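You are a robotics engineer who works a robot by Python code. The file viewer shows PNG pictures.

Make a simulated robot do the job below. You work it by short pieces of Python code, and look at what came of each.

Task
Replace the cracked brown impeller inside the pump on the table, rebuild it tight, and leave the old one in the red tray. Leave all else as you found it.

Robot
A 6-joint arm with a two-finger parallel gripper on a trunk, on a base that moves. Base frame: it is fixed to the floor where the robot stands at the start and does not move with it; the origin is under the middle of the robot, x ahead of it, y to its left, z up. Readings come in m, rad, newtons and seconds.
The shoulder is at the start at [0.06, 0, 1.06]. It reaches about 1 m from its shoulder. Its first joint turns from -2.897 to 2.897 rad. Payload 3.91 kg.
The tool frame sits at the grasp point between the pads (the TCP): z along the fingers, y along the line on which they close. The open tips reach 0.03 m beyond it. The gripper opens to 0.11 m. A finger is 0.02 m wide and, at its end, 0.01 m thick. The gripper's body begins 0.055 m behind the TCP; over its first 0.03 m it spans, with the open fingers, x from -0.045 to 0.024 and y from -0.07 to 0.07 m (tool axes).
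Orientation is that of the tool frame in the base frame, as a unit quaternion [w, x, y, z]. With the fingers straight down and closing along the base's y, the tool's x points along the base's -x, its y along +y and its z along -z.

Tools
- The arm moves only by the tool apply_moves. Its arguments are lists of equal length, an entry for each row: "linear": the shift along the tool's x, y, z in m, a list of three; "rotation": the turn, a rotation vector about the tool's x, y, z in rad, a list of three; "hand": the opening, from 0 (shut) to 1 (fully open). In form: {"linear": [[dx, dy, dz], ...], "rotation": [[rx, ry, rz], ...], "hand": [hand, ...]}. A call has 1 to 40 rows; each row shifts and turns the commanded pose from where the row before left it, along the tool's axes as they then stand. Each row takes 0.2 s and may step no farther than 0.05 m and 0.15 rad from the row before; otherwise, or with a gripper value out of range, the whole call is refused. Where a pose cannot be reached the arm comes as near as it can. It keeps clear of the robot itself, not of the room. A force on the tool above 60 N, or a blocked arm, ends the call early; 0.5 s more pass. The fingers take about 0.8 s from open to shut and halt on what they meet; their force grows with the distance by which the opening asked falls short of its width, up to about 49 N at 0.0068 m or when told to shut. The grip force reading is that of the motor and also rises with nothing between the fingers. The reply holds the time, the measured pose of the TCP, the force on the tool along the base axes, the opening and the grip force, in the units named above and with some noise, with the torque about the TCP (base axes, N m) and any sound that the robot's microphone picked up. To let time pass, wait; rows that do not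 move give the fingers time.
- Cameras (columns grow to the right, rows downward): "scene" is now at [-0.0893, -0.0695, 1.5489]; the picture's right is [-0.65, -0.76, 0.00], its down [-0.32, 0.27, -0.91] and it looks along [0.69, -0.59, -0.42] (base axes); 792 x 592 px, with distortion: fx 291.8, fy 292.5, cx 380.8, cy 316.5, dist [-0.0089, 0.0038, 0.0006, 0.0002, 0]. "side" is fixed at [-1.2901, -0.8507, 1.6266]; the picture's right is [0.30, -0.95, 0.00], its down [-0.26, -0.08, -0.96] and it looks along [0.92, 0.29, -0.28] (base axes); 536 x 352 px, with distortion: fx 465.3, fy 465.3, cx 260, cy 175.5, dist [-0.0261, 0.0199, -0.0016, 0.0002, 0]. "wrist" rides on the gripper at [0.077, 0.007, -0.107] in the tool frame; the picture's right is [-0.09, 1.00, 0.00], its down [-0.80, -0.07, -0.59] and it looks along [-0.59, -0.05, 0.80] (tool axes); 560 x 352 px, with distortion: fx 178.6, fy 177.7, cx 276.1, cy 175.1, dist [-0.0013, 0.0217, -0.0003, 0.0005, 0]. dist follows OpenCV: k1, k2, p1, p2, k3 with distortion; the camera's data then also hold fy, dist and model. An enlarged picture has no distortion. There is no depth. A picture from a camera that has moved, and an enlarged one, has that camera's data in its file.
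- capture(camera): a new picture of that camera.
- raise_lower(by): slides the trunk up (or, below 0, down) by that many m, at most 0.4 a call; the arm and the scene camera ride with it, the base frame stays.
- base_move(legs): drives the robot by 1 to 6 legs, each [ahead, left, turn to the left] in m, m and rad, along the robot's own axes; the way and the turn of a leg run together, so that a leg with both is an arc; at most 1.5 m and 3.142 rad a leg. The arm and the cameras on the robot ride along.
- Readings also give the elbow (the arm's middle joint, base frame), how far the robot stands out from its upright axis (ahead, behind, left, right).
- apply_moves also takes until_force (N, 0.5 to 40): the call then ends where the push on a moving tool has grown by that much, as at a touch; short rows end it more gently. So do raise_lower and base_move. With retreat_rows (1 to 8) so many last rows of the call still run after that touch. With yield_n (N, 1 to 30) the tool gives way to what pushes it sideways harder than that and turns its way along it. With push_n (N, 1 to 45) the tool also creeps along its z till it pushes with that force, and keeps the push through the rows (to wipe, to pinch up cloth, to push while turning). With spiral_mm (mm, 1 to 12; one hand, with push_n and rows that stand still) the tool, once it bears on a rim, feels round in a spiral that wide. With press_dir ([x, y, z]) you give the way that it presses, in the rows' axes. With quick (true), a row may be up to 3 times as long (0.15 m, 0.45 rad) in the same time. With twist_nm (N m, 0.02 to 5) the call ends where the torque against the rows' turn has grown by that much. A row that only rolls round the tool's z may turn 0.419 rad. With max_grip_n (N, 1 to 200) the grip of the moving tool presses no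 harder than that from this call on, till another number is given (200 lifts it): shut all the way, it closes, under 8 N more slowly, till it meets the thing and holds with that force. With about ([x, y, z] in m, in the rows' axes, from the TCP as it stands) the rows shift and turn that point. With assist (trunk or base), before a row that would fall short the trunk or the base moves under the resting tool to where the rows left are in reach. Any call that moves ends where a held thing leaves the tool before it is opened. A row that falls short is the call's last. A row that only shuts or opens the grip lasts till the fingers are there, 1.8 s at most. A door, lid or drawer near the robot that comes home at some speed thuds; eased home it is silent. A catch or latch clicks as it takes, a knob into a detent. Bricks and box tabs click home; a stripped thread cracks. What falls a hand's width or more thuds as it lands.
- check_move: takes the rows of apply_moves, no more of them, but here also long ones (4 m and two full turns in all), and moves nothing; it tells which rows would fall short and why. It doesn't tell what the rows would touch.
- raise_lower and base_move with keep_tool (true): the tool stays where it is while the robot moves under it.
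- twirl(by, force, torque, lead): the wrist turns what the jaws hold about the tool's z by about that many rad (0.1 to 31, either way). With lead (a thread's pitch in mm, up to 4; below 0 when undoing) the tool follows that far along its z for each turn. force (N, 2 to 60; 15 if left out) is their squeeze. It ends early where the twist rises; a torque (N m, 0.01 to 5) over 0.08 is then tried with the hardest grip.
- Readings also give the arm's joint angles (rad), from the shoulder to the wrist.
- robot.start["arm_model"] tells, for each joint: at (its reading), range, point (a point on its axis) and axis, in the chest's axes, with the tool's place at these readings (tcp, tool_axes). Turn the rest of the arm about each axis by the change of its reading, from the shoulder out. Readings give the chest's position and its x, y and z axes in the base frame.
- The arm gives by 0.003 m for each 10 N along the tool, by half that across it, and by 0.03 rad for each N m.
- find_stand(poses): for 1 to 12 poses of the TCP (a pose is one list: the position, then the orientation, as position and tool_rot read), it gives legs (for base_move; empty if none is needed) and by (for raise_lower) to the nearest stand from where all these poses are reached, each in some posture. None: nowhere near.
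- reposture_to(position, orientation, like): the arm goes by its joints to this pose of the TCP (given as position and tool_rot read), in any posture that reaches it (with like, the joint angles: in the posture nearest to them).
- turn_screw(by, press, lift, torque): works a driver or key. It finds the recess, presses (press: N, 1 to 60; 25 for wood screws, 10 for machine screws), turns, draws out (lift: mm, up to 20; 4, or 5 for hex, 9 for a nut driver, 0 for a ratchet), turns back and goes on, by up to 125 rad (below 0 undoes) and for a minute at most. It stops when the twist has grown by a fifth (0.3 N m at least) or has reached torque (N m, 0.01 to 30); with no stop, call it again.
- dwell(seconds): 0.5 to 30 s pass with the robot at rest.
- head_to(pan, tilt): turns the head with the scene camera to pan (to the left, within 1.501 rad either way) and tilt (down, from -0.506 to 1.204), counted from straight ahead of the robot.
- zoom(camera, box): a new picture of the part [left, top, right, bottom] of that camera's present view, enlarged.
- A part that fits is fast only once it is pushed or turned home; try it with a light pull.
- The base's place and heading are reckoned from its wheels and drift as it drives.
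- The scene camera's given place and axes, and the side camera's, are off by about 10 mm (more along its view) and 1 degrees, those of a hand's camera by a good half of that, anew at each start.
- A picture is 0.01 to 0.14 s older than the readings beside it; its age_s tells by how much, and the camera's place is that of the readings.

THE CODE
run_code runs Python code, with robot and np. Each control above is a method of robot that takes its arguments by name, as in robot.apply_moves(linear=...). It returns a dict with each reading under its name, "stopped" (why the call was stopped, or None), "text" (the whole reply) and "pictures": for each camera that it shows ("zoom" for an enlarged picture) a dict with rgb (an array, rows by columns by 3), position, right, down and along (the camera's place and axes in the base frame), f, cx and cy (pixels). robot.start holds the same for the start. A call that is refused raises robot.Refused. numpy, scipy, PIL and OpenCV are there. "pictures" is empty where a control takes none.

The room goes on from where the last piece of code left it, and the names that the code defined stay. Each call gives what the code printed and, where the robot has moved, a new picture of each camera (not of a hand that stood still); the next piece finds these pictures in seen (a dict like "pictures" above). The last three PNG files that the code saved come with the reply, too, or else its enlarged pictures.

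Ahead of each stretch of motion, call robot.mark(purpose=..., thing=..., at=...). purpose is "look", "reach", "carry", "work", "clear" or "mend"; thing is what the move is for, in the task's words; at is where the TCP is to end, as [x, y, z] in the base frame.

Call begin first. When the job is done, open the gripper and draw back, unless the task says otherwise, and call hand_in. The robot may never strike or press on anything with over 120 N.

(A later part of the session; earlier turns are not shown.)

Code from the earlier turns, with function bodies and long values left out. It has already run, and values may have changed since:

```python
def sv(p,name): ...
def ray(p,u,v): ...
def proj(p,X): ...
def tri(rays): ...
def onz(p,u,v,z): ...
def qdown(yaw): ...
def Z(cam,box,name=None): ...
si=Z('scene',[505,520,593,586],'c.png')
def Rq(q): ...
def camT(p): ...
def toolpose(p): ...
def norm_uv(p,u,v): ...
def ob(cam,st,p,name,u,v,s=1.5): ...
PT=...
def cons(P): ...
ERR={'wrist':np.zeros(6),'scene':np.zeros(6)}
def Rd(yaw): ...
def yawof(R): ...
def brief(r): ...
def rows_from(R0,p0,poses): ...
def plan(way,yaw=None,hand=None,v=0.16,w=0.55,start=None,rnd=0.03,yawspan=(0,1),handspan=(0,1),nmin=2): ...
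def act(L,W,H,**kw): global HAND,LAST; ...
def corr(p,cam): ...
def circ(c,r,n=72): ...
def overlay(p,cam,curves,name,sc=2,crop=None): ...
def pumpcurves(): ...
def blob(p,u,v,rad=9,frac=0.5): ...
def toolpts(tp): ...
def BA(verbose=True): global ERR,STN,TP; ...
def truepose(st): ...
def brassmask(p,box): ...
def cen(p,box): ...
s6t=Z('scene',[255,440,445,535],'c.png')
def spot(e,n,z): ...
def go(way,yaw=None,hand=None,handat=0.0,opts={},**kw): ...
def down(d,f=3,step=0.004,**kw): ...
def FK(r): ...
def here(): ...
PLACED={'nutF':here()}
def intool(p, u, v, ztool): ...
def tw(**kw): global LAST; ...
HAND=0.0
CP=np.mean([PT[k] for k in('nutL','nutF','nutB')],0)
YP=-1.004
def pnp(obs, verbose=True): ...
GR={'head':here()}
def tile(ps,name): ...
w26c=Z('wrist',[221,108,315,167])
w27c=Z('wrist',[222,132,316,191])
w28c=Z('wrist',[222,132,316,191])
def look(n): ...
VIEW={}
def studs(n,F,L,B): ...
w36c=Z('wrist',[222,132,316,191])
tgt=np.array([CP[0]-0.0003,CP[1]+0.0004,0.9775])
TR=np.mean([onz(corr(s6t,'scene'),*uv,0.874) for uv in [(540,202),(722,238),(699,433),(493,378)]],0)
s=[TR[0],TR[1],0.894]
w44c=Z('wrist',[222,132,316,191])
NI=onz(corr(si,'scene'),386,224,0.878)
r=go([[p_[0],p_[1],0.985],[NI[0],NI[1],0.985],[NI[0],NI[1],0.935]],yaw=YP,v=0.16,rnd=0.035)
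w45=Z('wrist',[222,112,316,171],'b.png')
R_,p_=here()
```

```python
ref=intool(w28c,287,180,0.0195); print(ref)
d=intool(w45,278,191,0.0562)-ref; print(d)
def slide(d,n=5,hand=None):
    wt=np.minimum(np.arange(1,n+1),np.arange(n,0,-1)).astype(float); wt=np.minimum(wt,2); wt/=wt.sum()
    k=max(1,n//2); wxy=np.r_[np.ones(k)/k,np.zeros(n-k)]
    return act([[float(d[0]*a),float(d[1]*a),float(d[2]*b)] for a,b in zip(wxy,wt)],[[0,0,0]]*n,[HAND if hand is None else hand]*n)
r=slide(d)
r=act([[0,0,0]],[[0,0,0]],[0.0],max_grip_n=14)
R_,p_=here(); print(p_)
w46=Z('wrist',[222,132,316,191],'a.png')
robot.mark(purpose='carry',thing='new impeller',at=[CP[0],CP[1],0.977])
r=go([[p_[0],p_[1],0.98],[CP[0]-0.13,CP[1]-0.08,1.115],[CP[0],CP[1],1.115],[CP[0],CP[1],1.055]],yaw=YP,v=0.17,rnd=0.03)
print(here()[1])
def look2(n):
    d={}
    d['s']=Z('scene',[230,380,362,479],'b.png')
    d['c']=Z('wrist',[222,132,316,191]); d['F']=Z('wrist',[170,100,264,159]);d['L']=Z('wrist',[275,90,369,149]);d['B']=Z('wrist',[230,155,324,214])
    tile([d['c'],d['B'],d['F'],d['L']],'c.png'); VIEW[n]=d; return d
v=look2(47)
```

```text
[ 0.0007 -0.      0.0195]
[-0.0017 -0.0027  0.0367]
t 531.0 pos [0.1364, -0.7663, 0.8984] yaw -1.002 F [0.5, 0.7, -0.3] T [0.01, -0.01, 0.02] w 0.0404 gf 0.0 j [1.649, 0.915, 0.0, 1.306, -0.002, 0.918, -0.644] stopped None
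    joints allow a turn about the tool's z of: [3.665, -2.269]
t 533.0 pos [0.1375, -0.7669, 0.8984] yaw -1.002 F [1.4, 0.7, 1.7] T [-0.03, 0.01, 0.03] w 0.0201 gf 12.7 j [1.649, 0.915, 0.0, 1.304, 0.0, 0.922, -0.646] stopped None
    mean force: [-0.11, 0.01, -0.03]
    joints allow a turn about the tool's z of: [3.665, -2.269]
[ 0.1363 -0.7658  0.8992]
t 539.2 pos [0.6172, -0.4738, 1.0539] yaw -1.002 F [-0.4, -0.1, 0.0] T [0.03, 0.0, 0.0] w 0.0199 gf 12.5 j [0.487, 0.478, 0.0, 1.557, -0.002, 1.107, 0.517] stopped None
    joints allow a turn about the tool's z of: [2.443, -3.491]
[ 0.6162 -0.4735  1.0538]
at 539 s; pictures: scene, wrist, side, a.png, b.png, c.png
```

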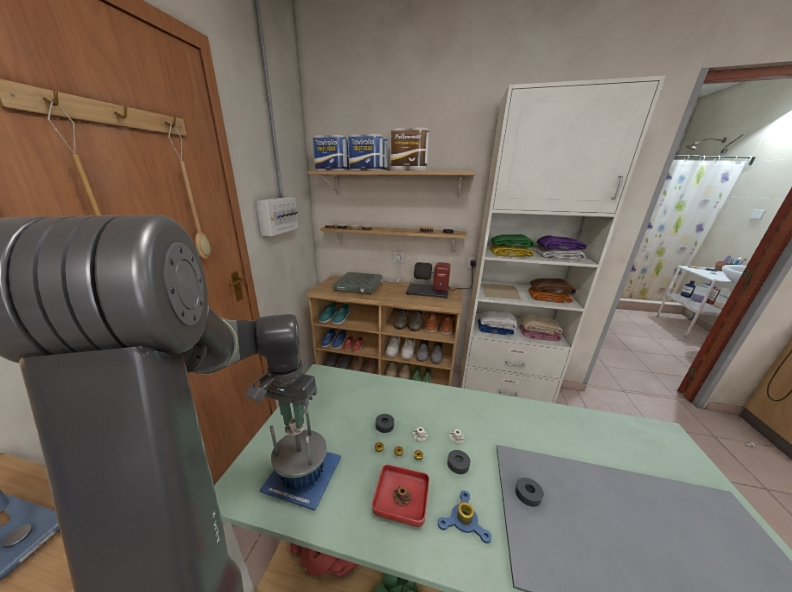

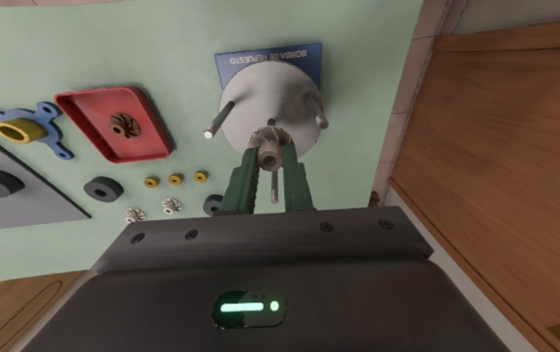

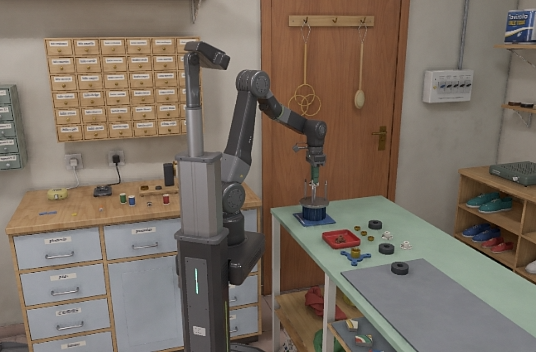

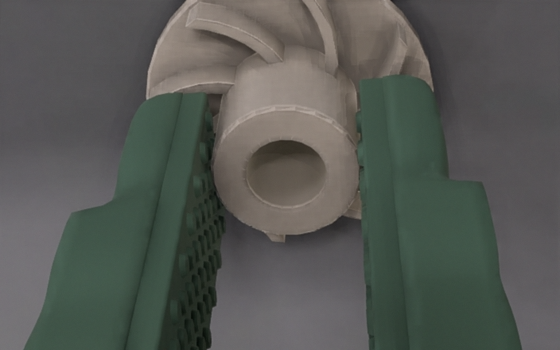

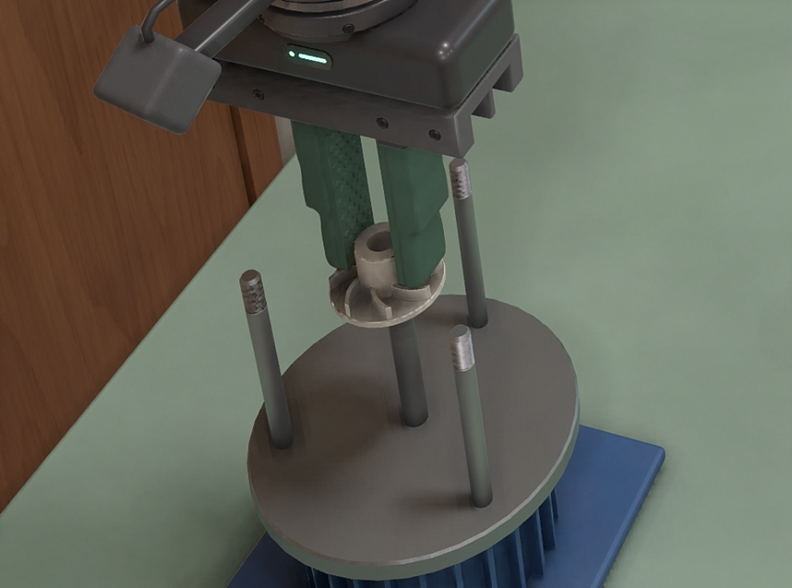

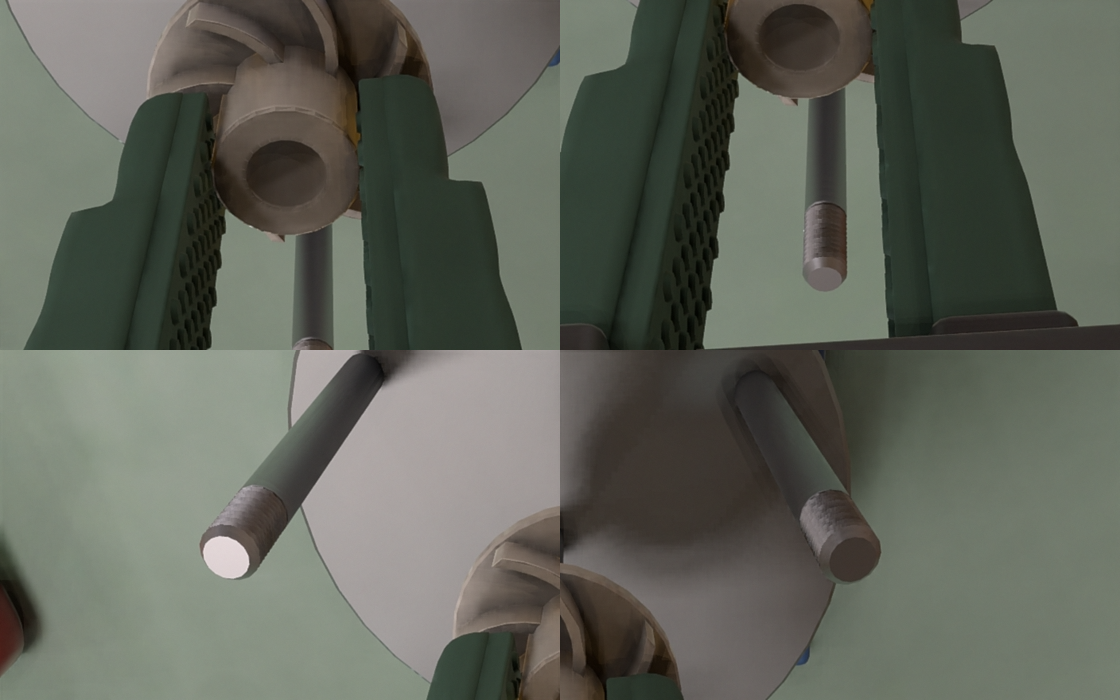

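```python
CP=np.mean([PT[k] for k in('nutL','nutF','nutB')],0); print(CP,PT['shaft'])
SH=np.array([*((CP[:2]+PT['shaft'][:2])/2),1.002])
R_,p_=studs(47,(225,207),(293,209),(265,279))
h=intool(v['c'],286,173,0.021); hb=h+[0,0,0.022]; print('in hand',h)
d=R_.inv().apply(SH-p_)-hb; print('shaft - bore (tool)',d)
cs_=corr(v['s'],'scene'); print('scene check',onz(cs_,379,243,p_[2]-0.021),R_.apply(h)+p_)
```

```text
[ 0.6157 -0.4741  1.0255] [ 0.6154 -0.4739  1.0021]
pnp corr [ 0.0006 -0.     -0.0009  0.0003  0.0013 -0.0003] res [-0.0053 -0.0269  0.3986  0.1287 -0.3828 -0.3153]
[ 0.6165 -0.4722  1.0535] [-0.0018  0.0015  0.0008]
in hand [ 0.0009 -0.0002  0.021 ]
shaft - bore (tool) [-0.0018 -0.0015  0.0085]
scene check [ 0.6166 -0.4707  1.0325] [ 0.6159 -0.4716  1.0325]
at 539 s; pictures: none, as the robot has not moved
```

```python
def insert(d,depth,f=4,pre=0.004):
    # correct sideways while still above, then go down with a force stop
    L=[[float(d[0]),float(d[1]),pre*0.4],[0,0,pre*0.6]]
    rem=depth-pre; n=int(np.ceil(rem/0.005))
    L+=[[0,0,rem/n]]*n
    return act(L,[[0,0,0]]*len(L),[HAND]*len(L),until_force=f)
r=insert([-0.0018,-0.0016],p_[2]-0.9785+0.005,f=4)
print(here()[1])
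w48=Z('wrist',[160,95,380,235],'a.png')
s48=Z('scene',[230,380,362,479],'b.png')
```

```text
t 543.5 pos [0.6163, -0.4773, 0.9765] yaw -1.002 F [-0.3, 0.1, -0.2] T [0.02, 0.01, 0.03] w 0.0199 gf 12.5 j [0.494, 0.597, 0.0, 1.634, -0.002, 0.911, 0.51] stopped stopped in row 18: the force on the tool changed by as much as was asked; the commanded pose now lies on the row's line, as far along as the tool got
    joints allow a turn about the tool's z of: [2.443, -3.491]
    stopped in row 18: the force on the tool changed by as much as was asked; the commanded pose now lies on the row's line, as far along as the tool got
[ 0.6164 -0.4758  0.9769]
at 544 s; pictures: scene, wrist, side, a.png, b.png
```

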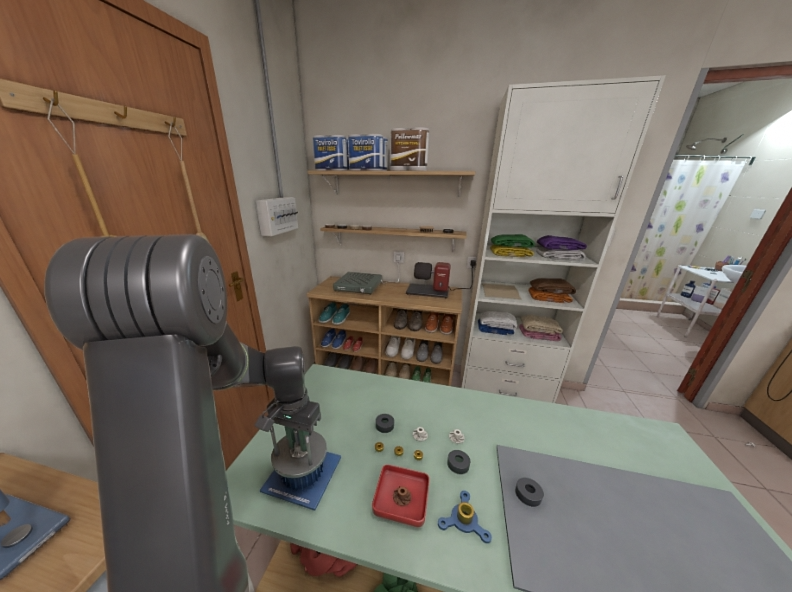

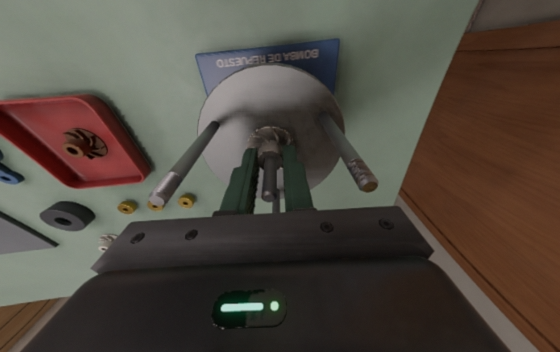

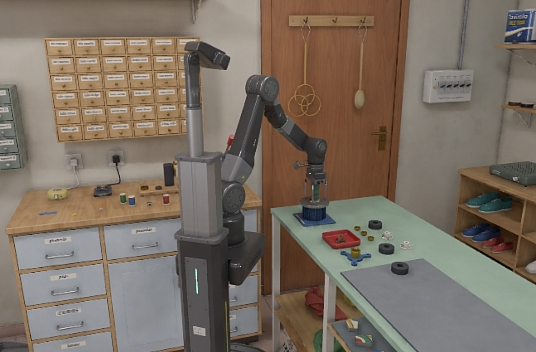

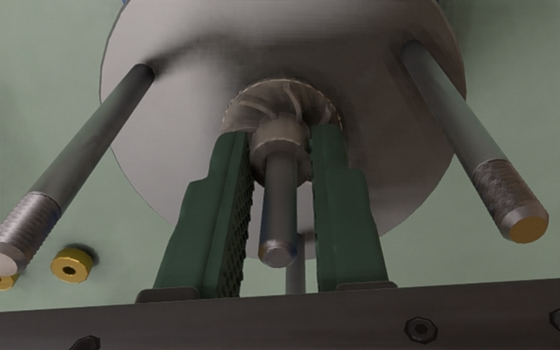

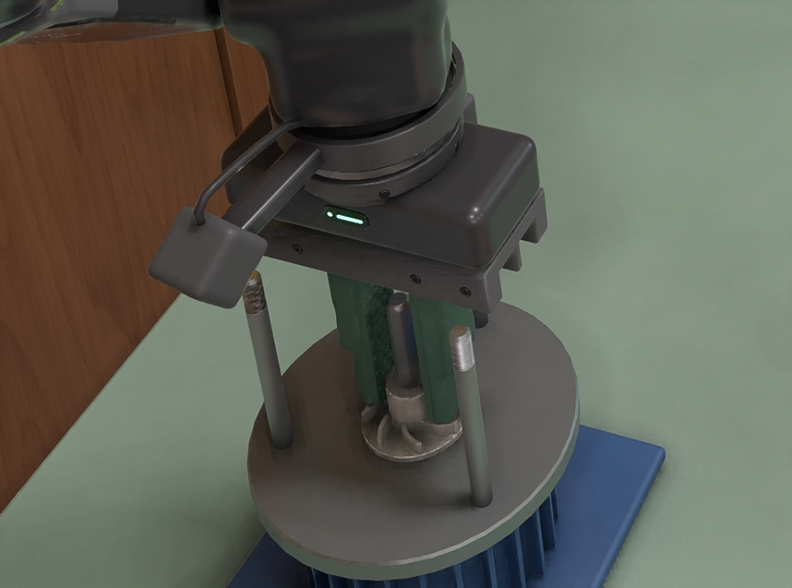

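```python
def fetch(key,thing,open_rel,open_to,grip,hover,dz=0.0,yaw=None,final=None,relthing='',v=0.18,off=(0,0)):
    R_,p_=here()
    robot.mark(purpose='clear',thing=relthing,at=[p_[0],p_[1],1.10])
    act([[0,0,0]],[[0,0,0]],[open_rel/0.11])
    Rk,pk=PLACED[key]; pk=pk+[off[0],off[1],dz]
    robot.mark(purpose='reach',thing=thing,at=list(pk))
    u=(pk[:2]-p_[:2]); u/=np.linalg.norm(u)
    yk=yawof(Rk) if yaw is None else yaw
    r=go([[p_[0],p_[1],1.105],[*(p_[:2]+u*0.13),1.10],[pk[0],pk[1],0.985],[pk[0],pk[1],0.93],pk],yaw=yk,hand=open_to/0.11,handat=0.4,v=v,w=0.7,yawspan=(0.25,0.8),rnd=0.03,start=(R_,p_))
    assert not r['stopped']
    r=act([[0,0,0]],[[0,0,0]],[0.0],max_grip_n=grip)
    print(here()[1]); return r
def bring(thing,xy,hover,zend,yaw=YP,v=0.17):
    R_,p_=here(); xy=np.array(xy[:2])
    u=(p_[:2]-xy); u/=np.linalg.norm(u)
    robot.mark(purpose='carry',thing=thing,at=[xy[0],xy[1],zend])
    r=go([[p_[0],p_[1],0.985],[*(xy+u*0.14),1.115],[xy[0],xy[1],1.115],[xy[0],xy[1],hover]],yaw=yaw,v=v,w=0.7,yawspan=(0.15,0.85),rnd=0.03)
    print(here()[1]); return r
r=fetch('c3','bottom stage casing of the pump',0.04,0.076,15,None,relthing='new impeller')
w49=Z('wrist',[170,95,370,220],'a.png')
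AIM=SH[:2]+np.array([-0.0003,-0.0008])
r=bring('bottom stage casing of the pump',AIM,1.052,0.975)
v=look2(50); w50=Z('wrist',[170,95,370,220],'a.png')
```

```text
t 544.3 pos [0.6153, -0.4772, 0.9784] yaw -1.002 F [-0.3, 0.0, 0.1] T [0.01, 0.02, -0.03] w 0.0399 gf 0.2 j [0.494, 0.595, 0.0, 1.635, -0.002, 0.911, 0.51] stopped None
    mean force: [0.21, -0.13, -0.21]
    joints allow a turn about the tool's z of: [2.443, -3.491]
t 550.7 pos [0.21, -0.8569, 0.8981] yaw -1.011 F [0.3, -0.5, -0.9] T [0.0, -0.02, 0.02] w 0.076 gf 0.0 j [1.527, 1.056, 0.0, 0.993, 0.003, 1.082, -0.517] stopped None
    joints allow a turn about the tool's z of: [3.491, -2.443]
t 552.6 pos [0.2106, -0.8568, 0.8977] yaw -1.012 F [0.5, 0.7, 0.0] T [0.01, -0.04, 0.01] w 0.0578 gf 11.4 j [1.525, 1.058, 0.0, 0.99, 0.002, 1.086, -0.515] stopped None
    mean force: [-0.06, 0.05, 0.01]
    joints allow a turn about the tool's z of: [3.491, -2.443]
[ 0.2105 -0.8566  0.8977]
t 558.8 pos [0.6137, -0.473, 1.0515] yaw -1.002 F [-0.1, -0.9, -0.8] T [0.0, 0.0, 0.01] w 0.0578 gf 11.4 j [0.487, 0.475, 0.0, 1.569, -0.002, 1.094, 0.517] stopped None
    joints allow a turn about the tool's z of: [2.443, -3.491]
[ 0.6134 -0.4726  1.0517]
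at 559 s; pictures: scene, wrist, side, b.png, c.png, a.png
```

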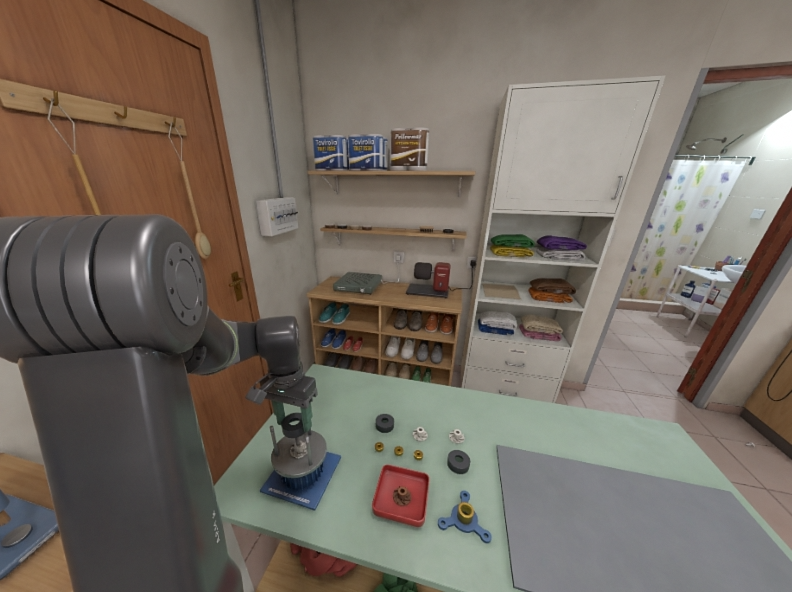

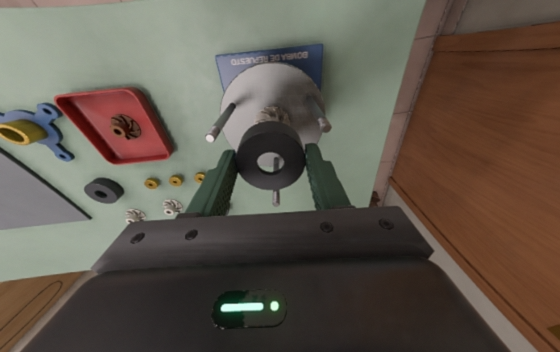

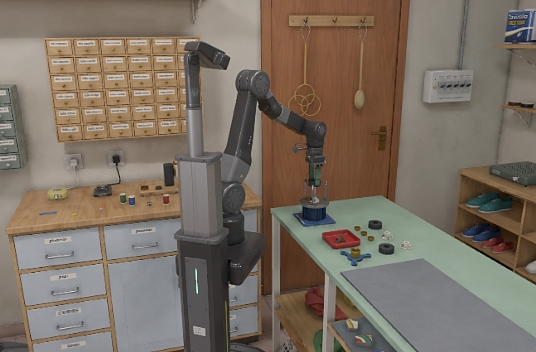

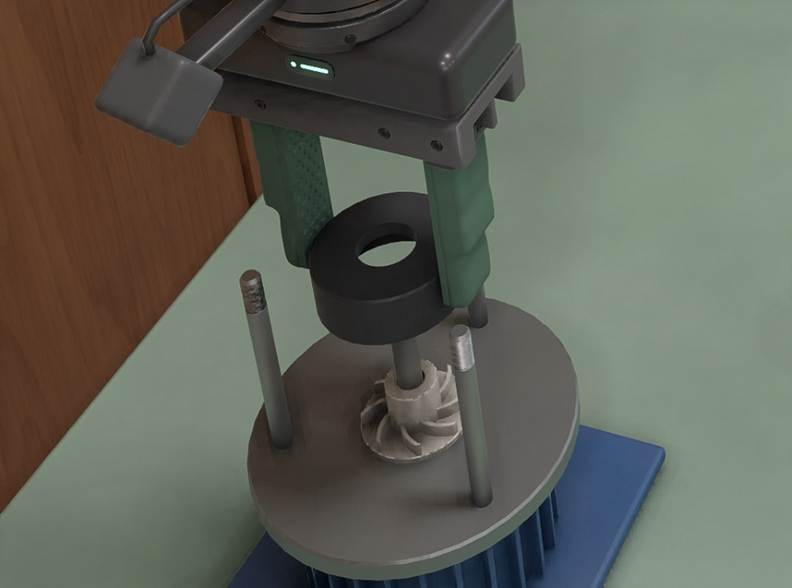

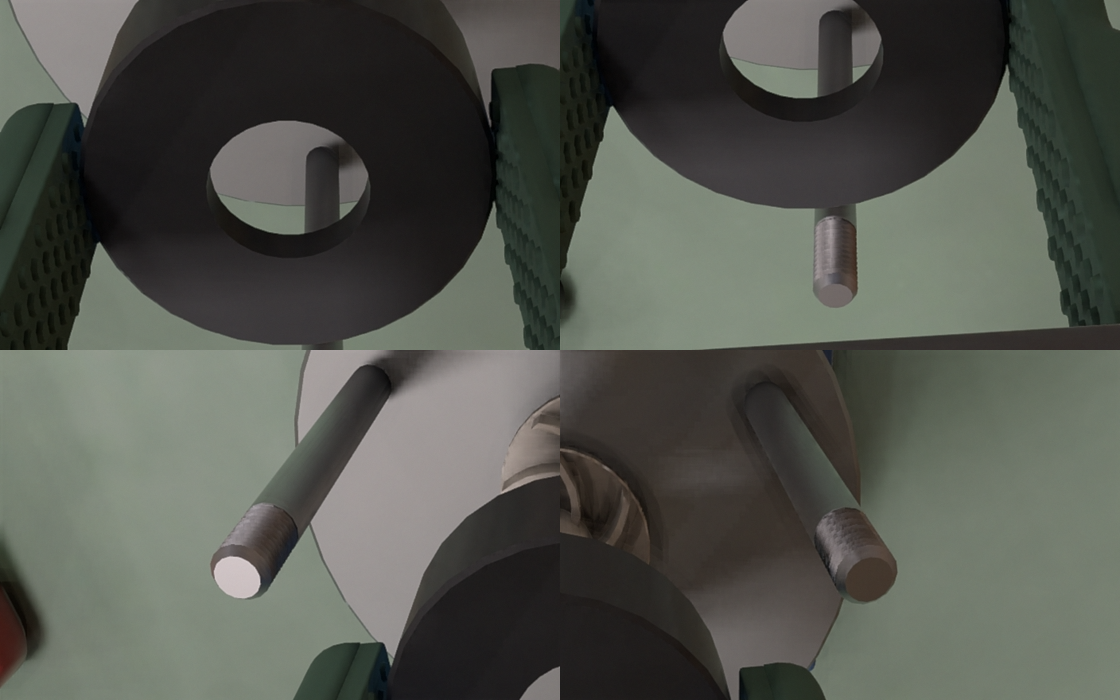

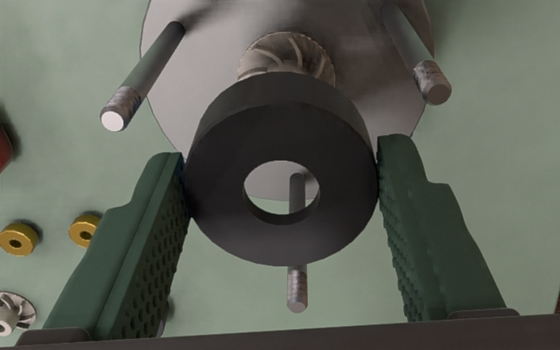

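```python
def circfit(p,uvs,zt):
    P=np.array([intool(p,u,v,zt) for u,v in uvs]); A_=np.c_[2*P[:,:2],np.ones(len(P))]; s=np.linalg.lstsq(A_,(P[:,:2]**2).sum(1),rcond=None)[0]
    return np.array([s[0],s[1],zt]),np.sqrt(s[2]+s[0]**2+s[1]**2)
R_,p_=studs(50,(237,226),(311,229),(276,295))
h,rad=circfit(v['c'],[(207,190),(371,187),(288,120.5),(290,257)],0.0197); print(h,rad)
print(circfit(v['c'],[(82,190),(495,170),(290,344)],0.0200))
d=R_.inv().apply(np.r_[SH[:2],0.9575]-p_)-h; print(d)
cs_=corr(v['s'],'scene'); print('scene check',onz(cs_,386,244.5,p_[2]-0.0197),R_.apply(h)+p_)
r=insert(d,d[2]-0.009,f=4)
print(here()[1])
w51=Z('wrist',[222,132,316,200],'a.png')
s51=Z('scene',[230,380,362,479],'b.png')
```

```text
pnp corr [-0.0002 -0.0001  0.0002  0.0006  0.001  -0.0006] res [ 0.2954  0.1298  0.0179 -0.3502 -0.2481  0.1597]
[ 0.614  -0.4717  1.0511] [-0.0015 -0.0002  0.0017]
[-0.0014  0.      0.0197] 0.011322624341136716
(array([-0.001 , -0.0001,  0.02  ]), np.float64(0.02865475792230912))
[-0.0012  0.0001  0.0739]
scene check [ 0.6152 -0.4727  1.0314] [ 0.6148 -0.4729  1.0314]
t 562.3 pos [0.6156, -0.4732, 0.9862] yaw -1.002 F [-0.3, 0.0, -1.3] T [-0.02, 0.05, 0.01] w 0.0578 gf 11.8 j [0.489, 0.576, 0.0, 1.637, -0.002, 0.925, 0.515] stopped None
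    joints allow a turn about the tool's z of: [2.443, -3.491]
[ 0.6147 -0.4729  0.9863]
at 562 s; pictures: scene, wrist, side, a.png, b.png
```

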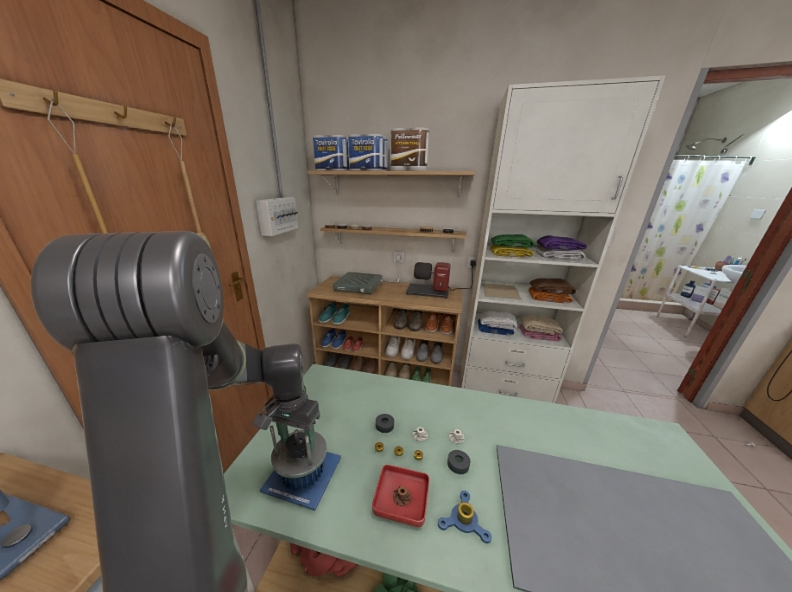

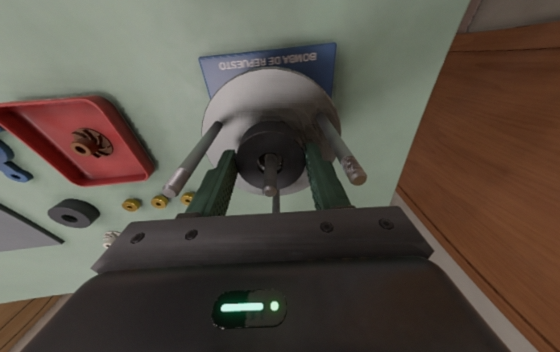

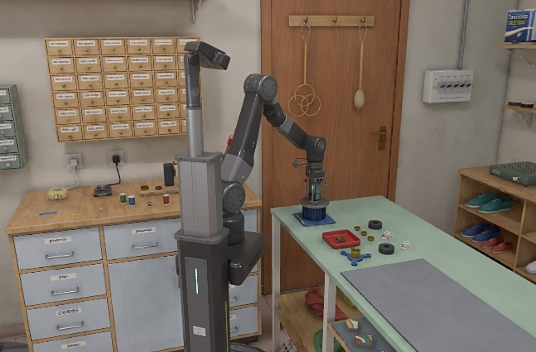

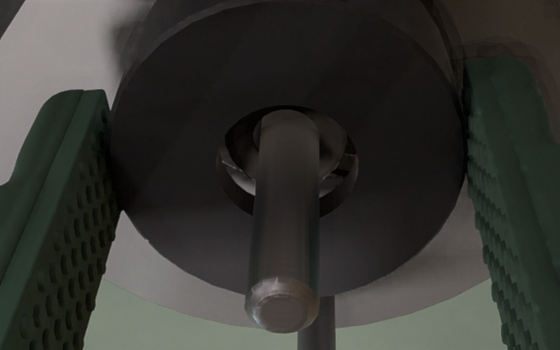

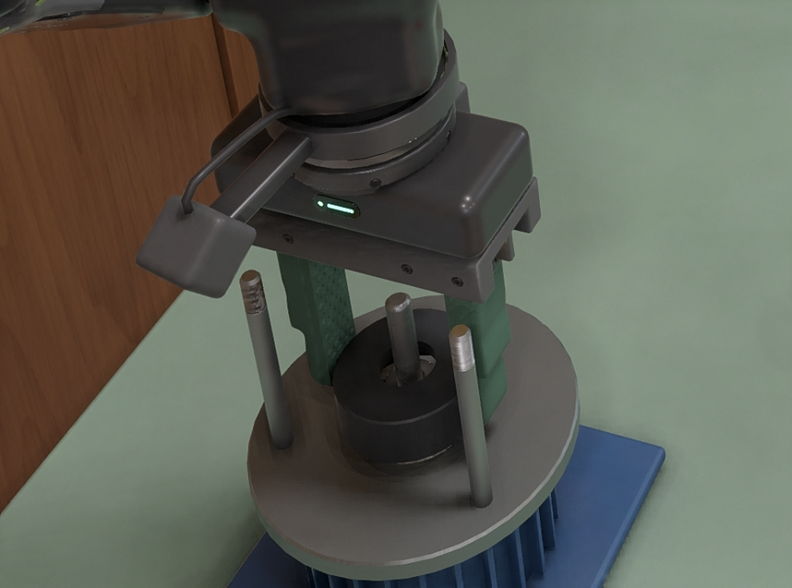

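```python
R_,p_=here()
print('shaft tip',intool(w51,282,315,p_[2]-1.002),'hole',h)
print('hub bore',circfit(w51,[(253,138),(288,108.5),(320,135)],p_[2]-0.9575))
cs_=corr(s51,'scene'); print('scene',onz(cs_,408,366,p_[2]-0.0197),SH)
r=down(0.015,f=5,step=0.003)
print(here()[1])
w52=Z('wrist',[222,132,316,200],'a.png')
s52=Z('scene',[230,380,362,479],'b.png')
d52=Z('side',[270,165,360,225],'c.png')
```

```text
shaft tip [-0.0013  0.0002 -0.0157] hole [-0.0014  0.      0.0197]
hub bore (array([-0.0016, -0.0004,  0.0288]), np.float64(0.005651739577279724))
scene [ 0.6144 -0.4736  0.9666] [ 0.6155 -0.474   1.002 ]
t 563.8 pos [0.614, -0.4744, 0.9767] yaw -1.002 F [-0.3, -1.2, -0.7] T [0.02, 0.01, 0.0] w 0.0578 gf 11.7 j [0.49, 0.593, 0.0, 1.644, -0.002, 0.901, 0.515] stopped stopped in row 5: the force on the tool changed by as much as was asked; the commanded pose now lies on the row's line, as far along as the tool got
    joints allow a turn about the tool's z of: [2.443, -3.491]
    stopped in row 5: the force on the tool changed by as much as was asked; the commanded pose now lies on the row's line, as far along as the tool got
[ 0.6137 -0.4734  0.9769]
at 564 s; pictures: scene, wrist, side, a.png, b.png, c.png
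```

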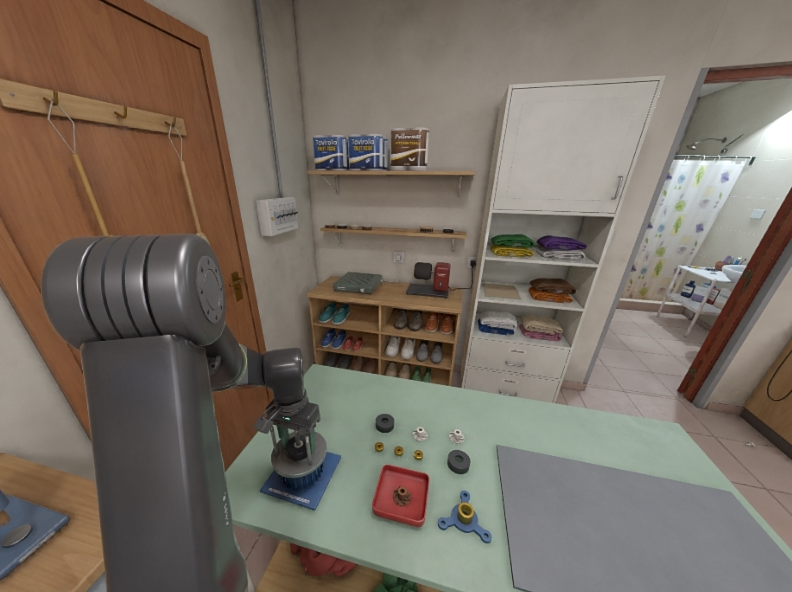

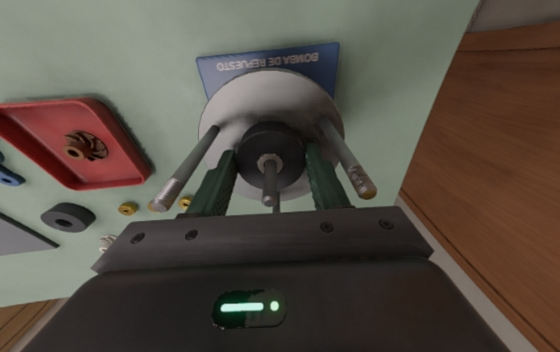

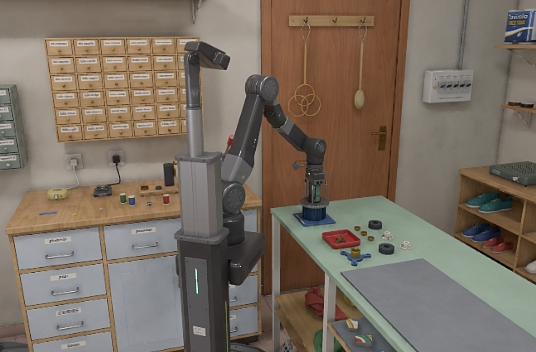

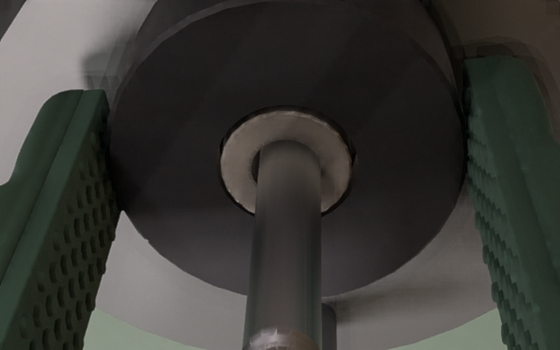

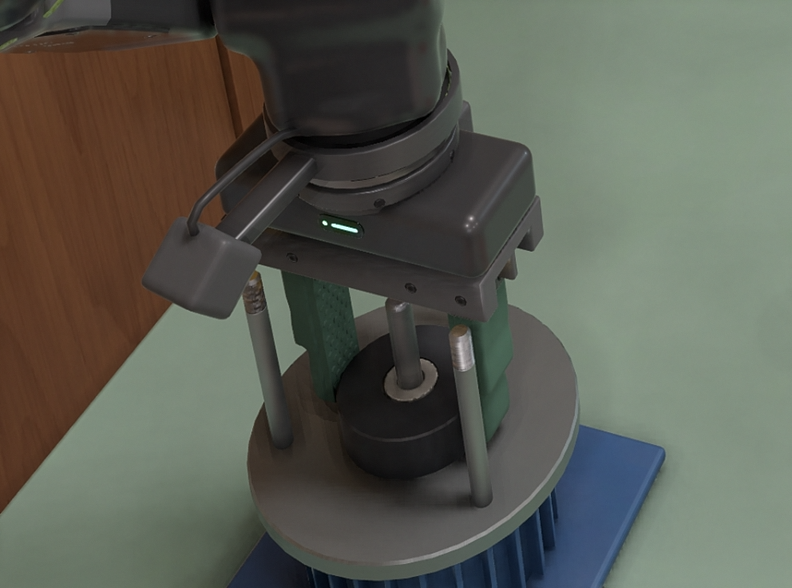

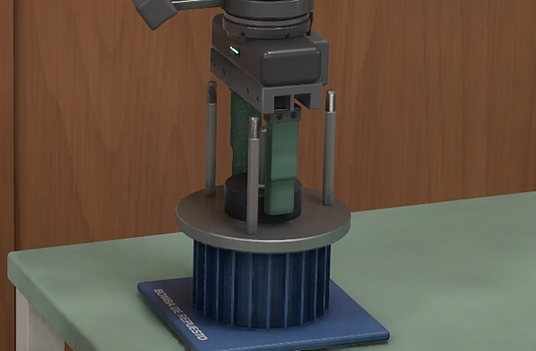

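```python
r=fetch('i2','middle impeller of the pump',0.074,0.04,14,None,dz=-0.0007,relthing='bottom stage casing of the pump')
zg=here()[1][2]
w53=Z('wrist',[222,132,316,191],'a.png')
r=bring('middle impeller of the pump',SH[:2]+[0.0,-0.001],1.055,1.0)
v=look2(54)
```

```text
t 564.5 pos [0.6141, -0.4745, 0.977] yaw -1.002 F [-0.9, 0.5, -0.3] T [0.07, -0.01, 0.0] w 0.0735 gf 0.0 j [0.49, 0.593, 0.0, 1.642, -0.002, 0.904, 0.513] stopped None
    mean force: [-0.18, 0.08, -0.49]
    joints allow a turn about the tool's z of: [2.443, -3.491]
t 569.7 pos [0.4319, -0.8783, 0.8897] yaw -1.006 F [0.1, 0.3, 0.8] T [0.0, -0.02, -0.03] w 0.0397 gf 0.0 j [1.206, 1.168, 0.0, 0.777, -0.002, 1.197, -0.201] stopped None
    joints allow a turn about the tool's z of: [3.142, -2.793]
t 571.7 pos [0.4323, -0.8765, 0.8905] yaw -1.006 F [-0.5, 0.0, 1.6] T [0.0, 0.0, 0.01] w 0.0204 gf 9.4 j [1.206, 1.166, 0.0, 0.778, -0.003, 1.194, -0.199] stopped None
    mean force: [0.1, 0.01, 0.24]
    joints allow a turn about the tool's z of: [3.142, -2.793]
[ 0.4323 -0.8758  0.8905]
t 576.7 pos [0.6146, -0.4739, 1.0563] yaw -0.997 F [0.7, -0.3, -0.6] T [-0.03, 0.0, 0.02] w 0.0204 gf 9.0 j [0.492, 0.471, 0.0, 1.559, 0.002, 1.114, 0.506] stopped None
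    joints allow a turn about the tool's z of: [2.443, -3.491]
[ 0.614  -0.4734  1.0562]
at 577 s; pictures: scene, wrist, side, a.png, b.png, c.png
```

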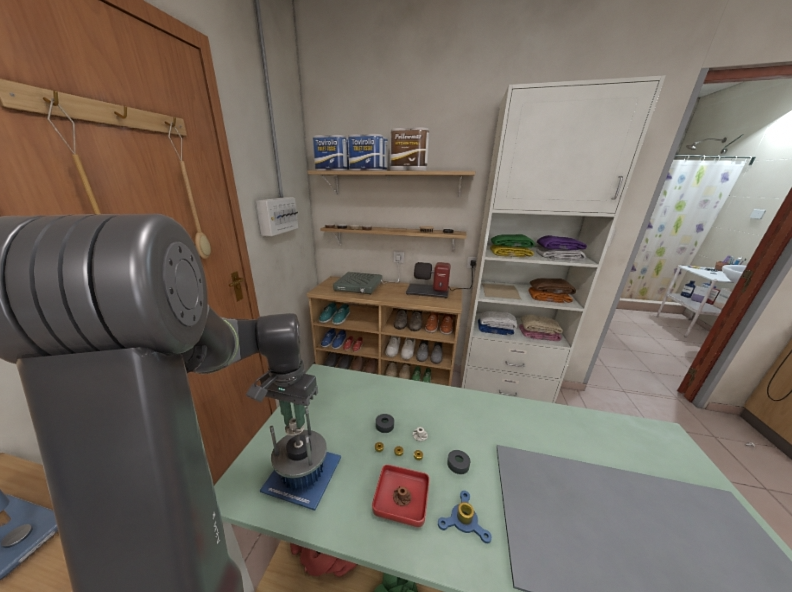

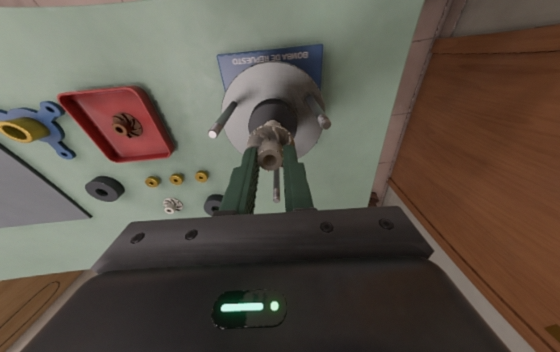

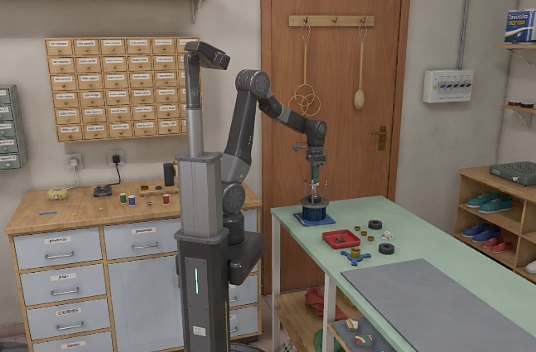

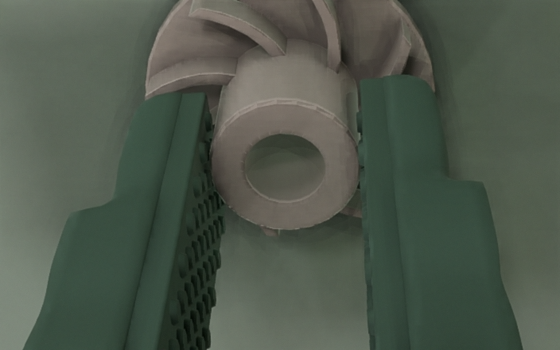

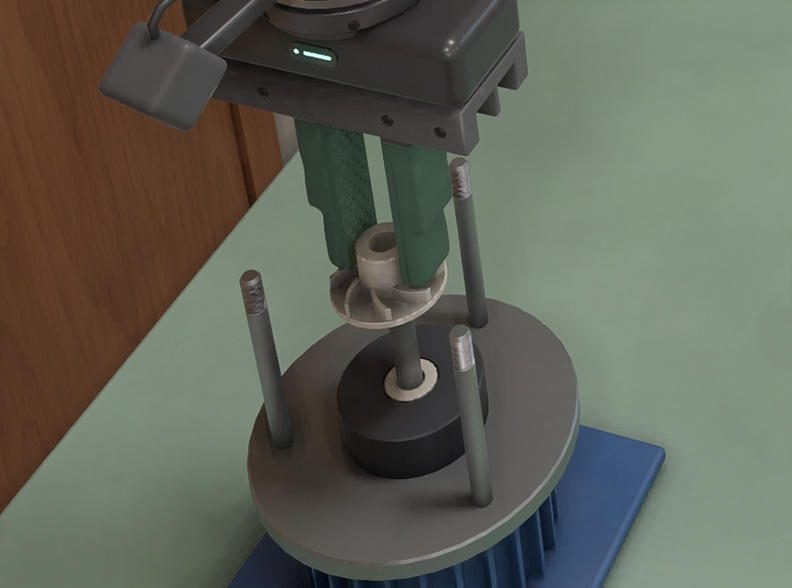

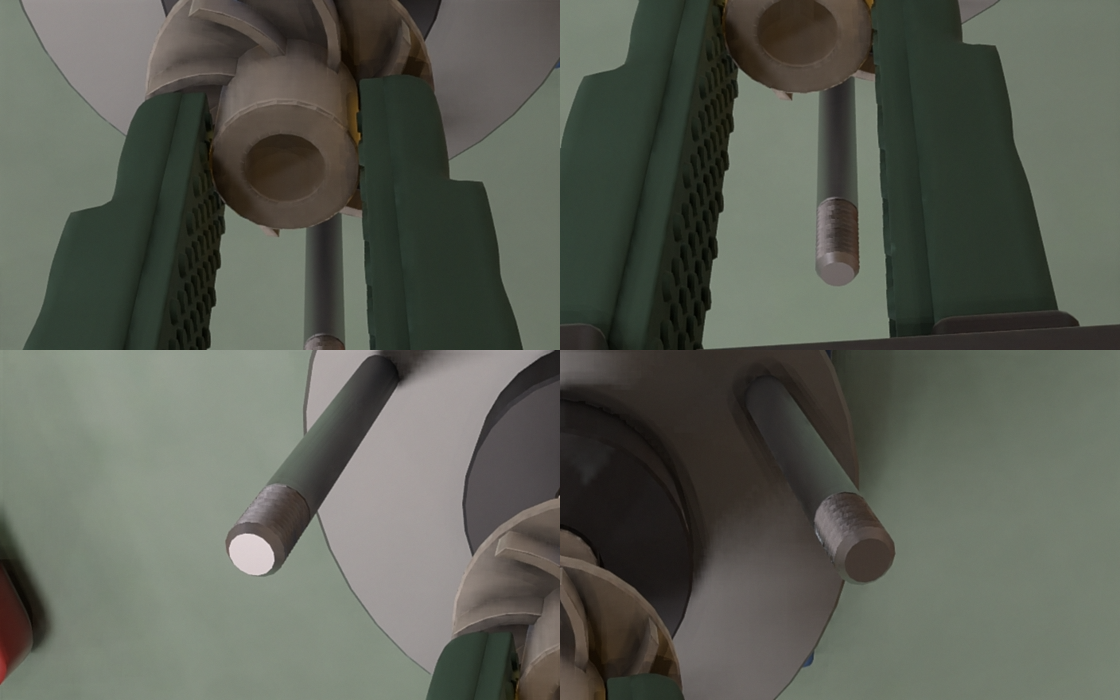

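```python
R_,p_=studs(54,(251,203),(309,210),(278,274))
h=intool(v['c'],284.5,167,0.0195); hb=h+[0,0,0.022]; print('in hand',h)
d=R_.inv().apply(SH-p_)-hb; print('shaft - bore (tool)',d)
cs_=corr(v['s'],'scene'); print('scene check',onz(cs_,381,242,p_[2]-0.0195),R_.apply(h)+p_)
assert np.abs(d[:2]).max()<0.005
r=insert(d,p_[2]-0.9995+0.005,f=4)
print(here()[1])
w55=Z('wrist',[160,95,380,235],'a.png')
s55=Z('scene',[230,380,362,479],'b.png')
```

```text
pnp corr [ 0.0002  0.0004  0.0002 -0.0001  0.0005 -0.0005] res [ 0.1025  0.3805  0.2139 -0.2601 -0.3935 -0.2698]
[ 0.6139 -0.4729  1.0557] [0.0031 0.0019 0.0068]
in hand [ 0.0028 -0.0001  0.0195]
shaft - bore (tool) [-0.0048  0.0009  0.0122]
scene check [ 0.6128 -0.4701  1.0362] [ 0.6123 -0.4706  1.0362]
t 580.1 pos [0.6184, -0.4783, 0.9997] yaw -0.997 F [-0.3, -0.2, -0.2] T [0.0, 0.01, 0.03] w 0.0204 gf 9.0 j [0.494, 0.564, 0.0, 1.607, 0.002, 0.972, 0.503] stopped stopped in row 14: the force on the tool changed by as much as was asked; the commanded pose now lies on the row's line, as far along as the tool got
    joints allow a turn about the tool's z of: [2.443, -3.491]
    stopped in row 14: the force on the tool changed by as much as was asked; the commanded pose now lies on the row's line, as far along as the tool got
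[ 0.6168 -0.4779  1.0001]
at 580 s; pictures: scene, wrist, side, a.png, b.png
```

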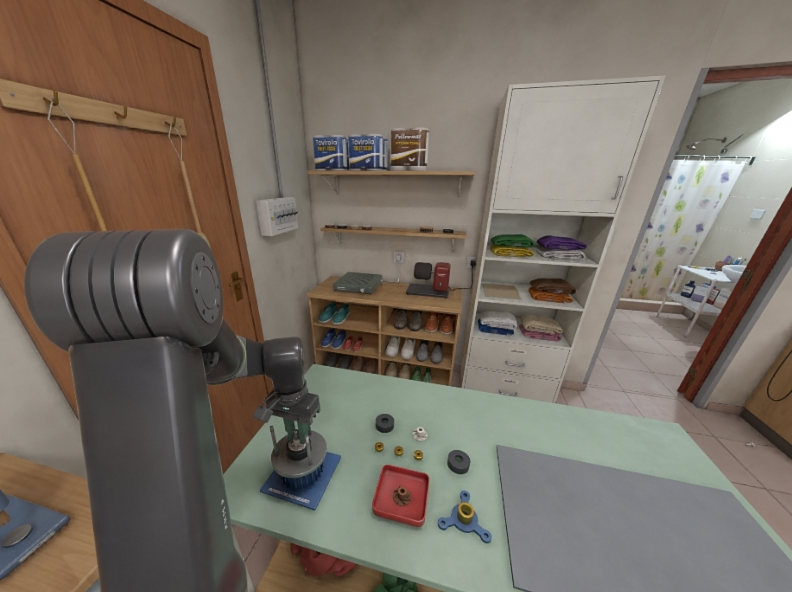

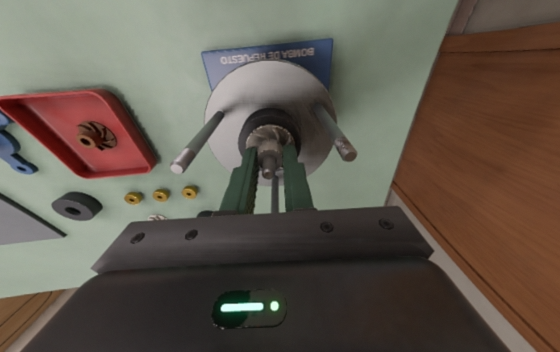

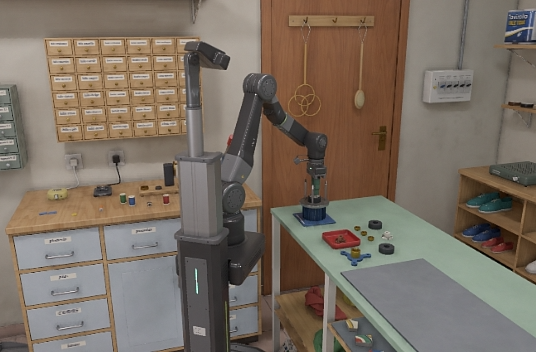

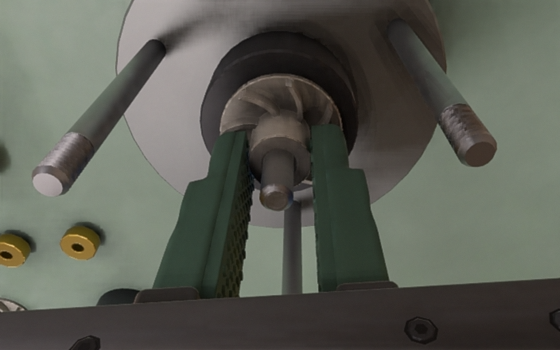

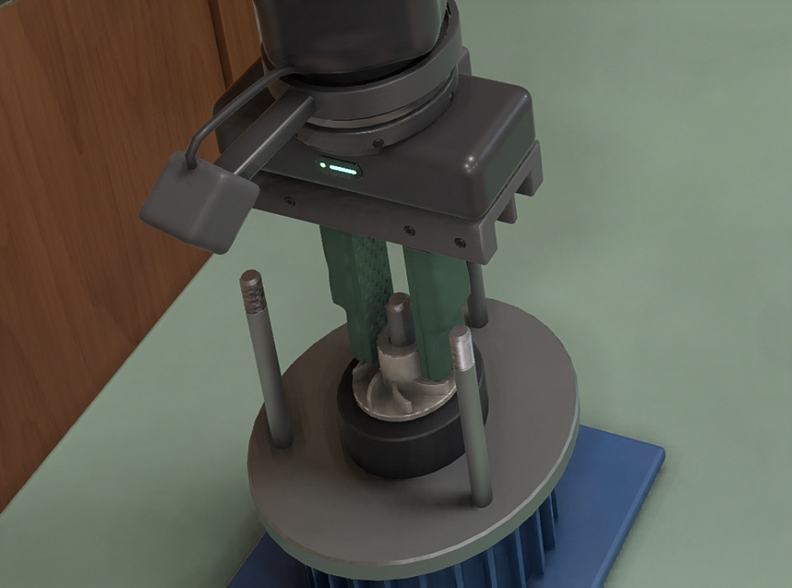

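```python
r=fetch('c2','middle stage casing of the pump',0.04,0.076,15,None,dz=0.0,relthing='middle impeller of the pump',off=(-0.0003,0.001))
zg=here()[1][2]
r=bring('middle stage casing of the pump',SH[:2]+[0.0,-0.0005],1.05,0.994)
v=look2(56)
```

```text
t 580.6 pos [0.6186, -0.4785, 1.0] yaw -0.997 F [-0.2, 0.3, 0.6] T [-0.03, -0.02, -0.02] w 0.0401 gf 0.1 j [0.496, 0.564, 0.0, 1.606, 0.002, 0.974, 0.501] stopped None
    mean force: [-0.29, 0.31, -0.1]
    joints allow a turn about the tool's z of: [2.443, -3.491]
t 584.8 pos [0.6024, -0.7444, 0.8857] yaw -1.006 F [0.6, 0.0, 0.3] T [-0.01, 0.01, 0.04] w 0.0763 gf 0.0 j [0.887, 1.066, 0.0, 1.014, -0.002, 1.059, 0.12] stopped None
    joints allow a turn about the tool's z of: [2.793, -3.142]
t 587.1 pos [0.6033, -0.7451, 0.8852] yaw -1.006 F [-0.7, -0.8, 0.7] T [0.06, 0.03, 0.01] w 0.0574 gf 14.1 j [0.888, 1.065, 0.0, 1.019, 0.002, 1.052, 0.117] stopped None
    mean force: [0.15, -0.16, 0.17]
    joints allow a turn about the tool's z of: [2.793, -3.142]
[ 0.602  -0.7443  0.8849]
t 591.1 pos [0.6173, -0.4744, 1.0512] yaw -1.004 F [0.6, 0.3, -0.4] T [-0.02, 0.02, -0.01] w 0.0574 gf 14.0 j [0.487, 0.482, 0.0, 1.559, 0.0, 1.101, 0.518] stopped None
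    joints allow a turn about the tool's z of: [2.443, -3.491]
[ 0.6169 -0.4738  1.0502]
at 591 s; pictures: scene, wrist, side, b.png, c.png
```

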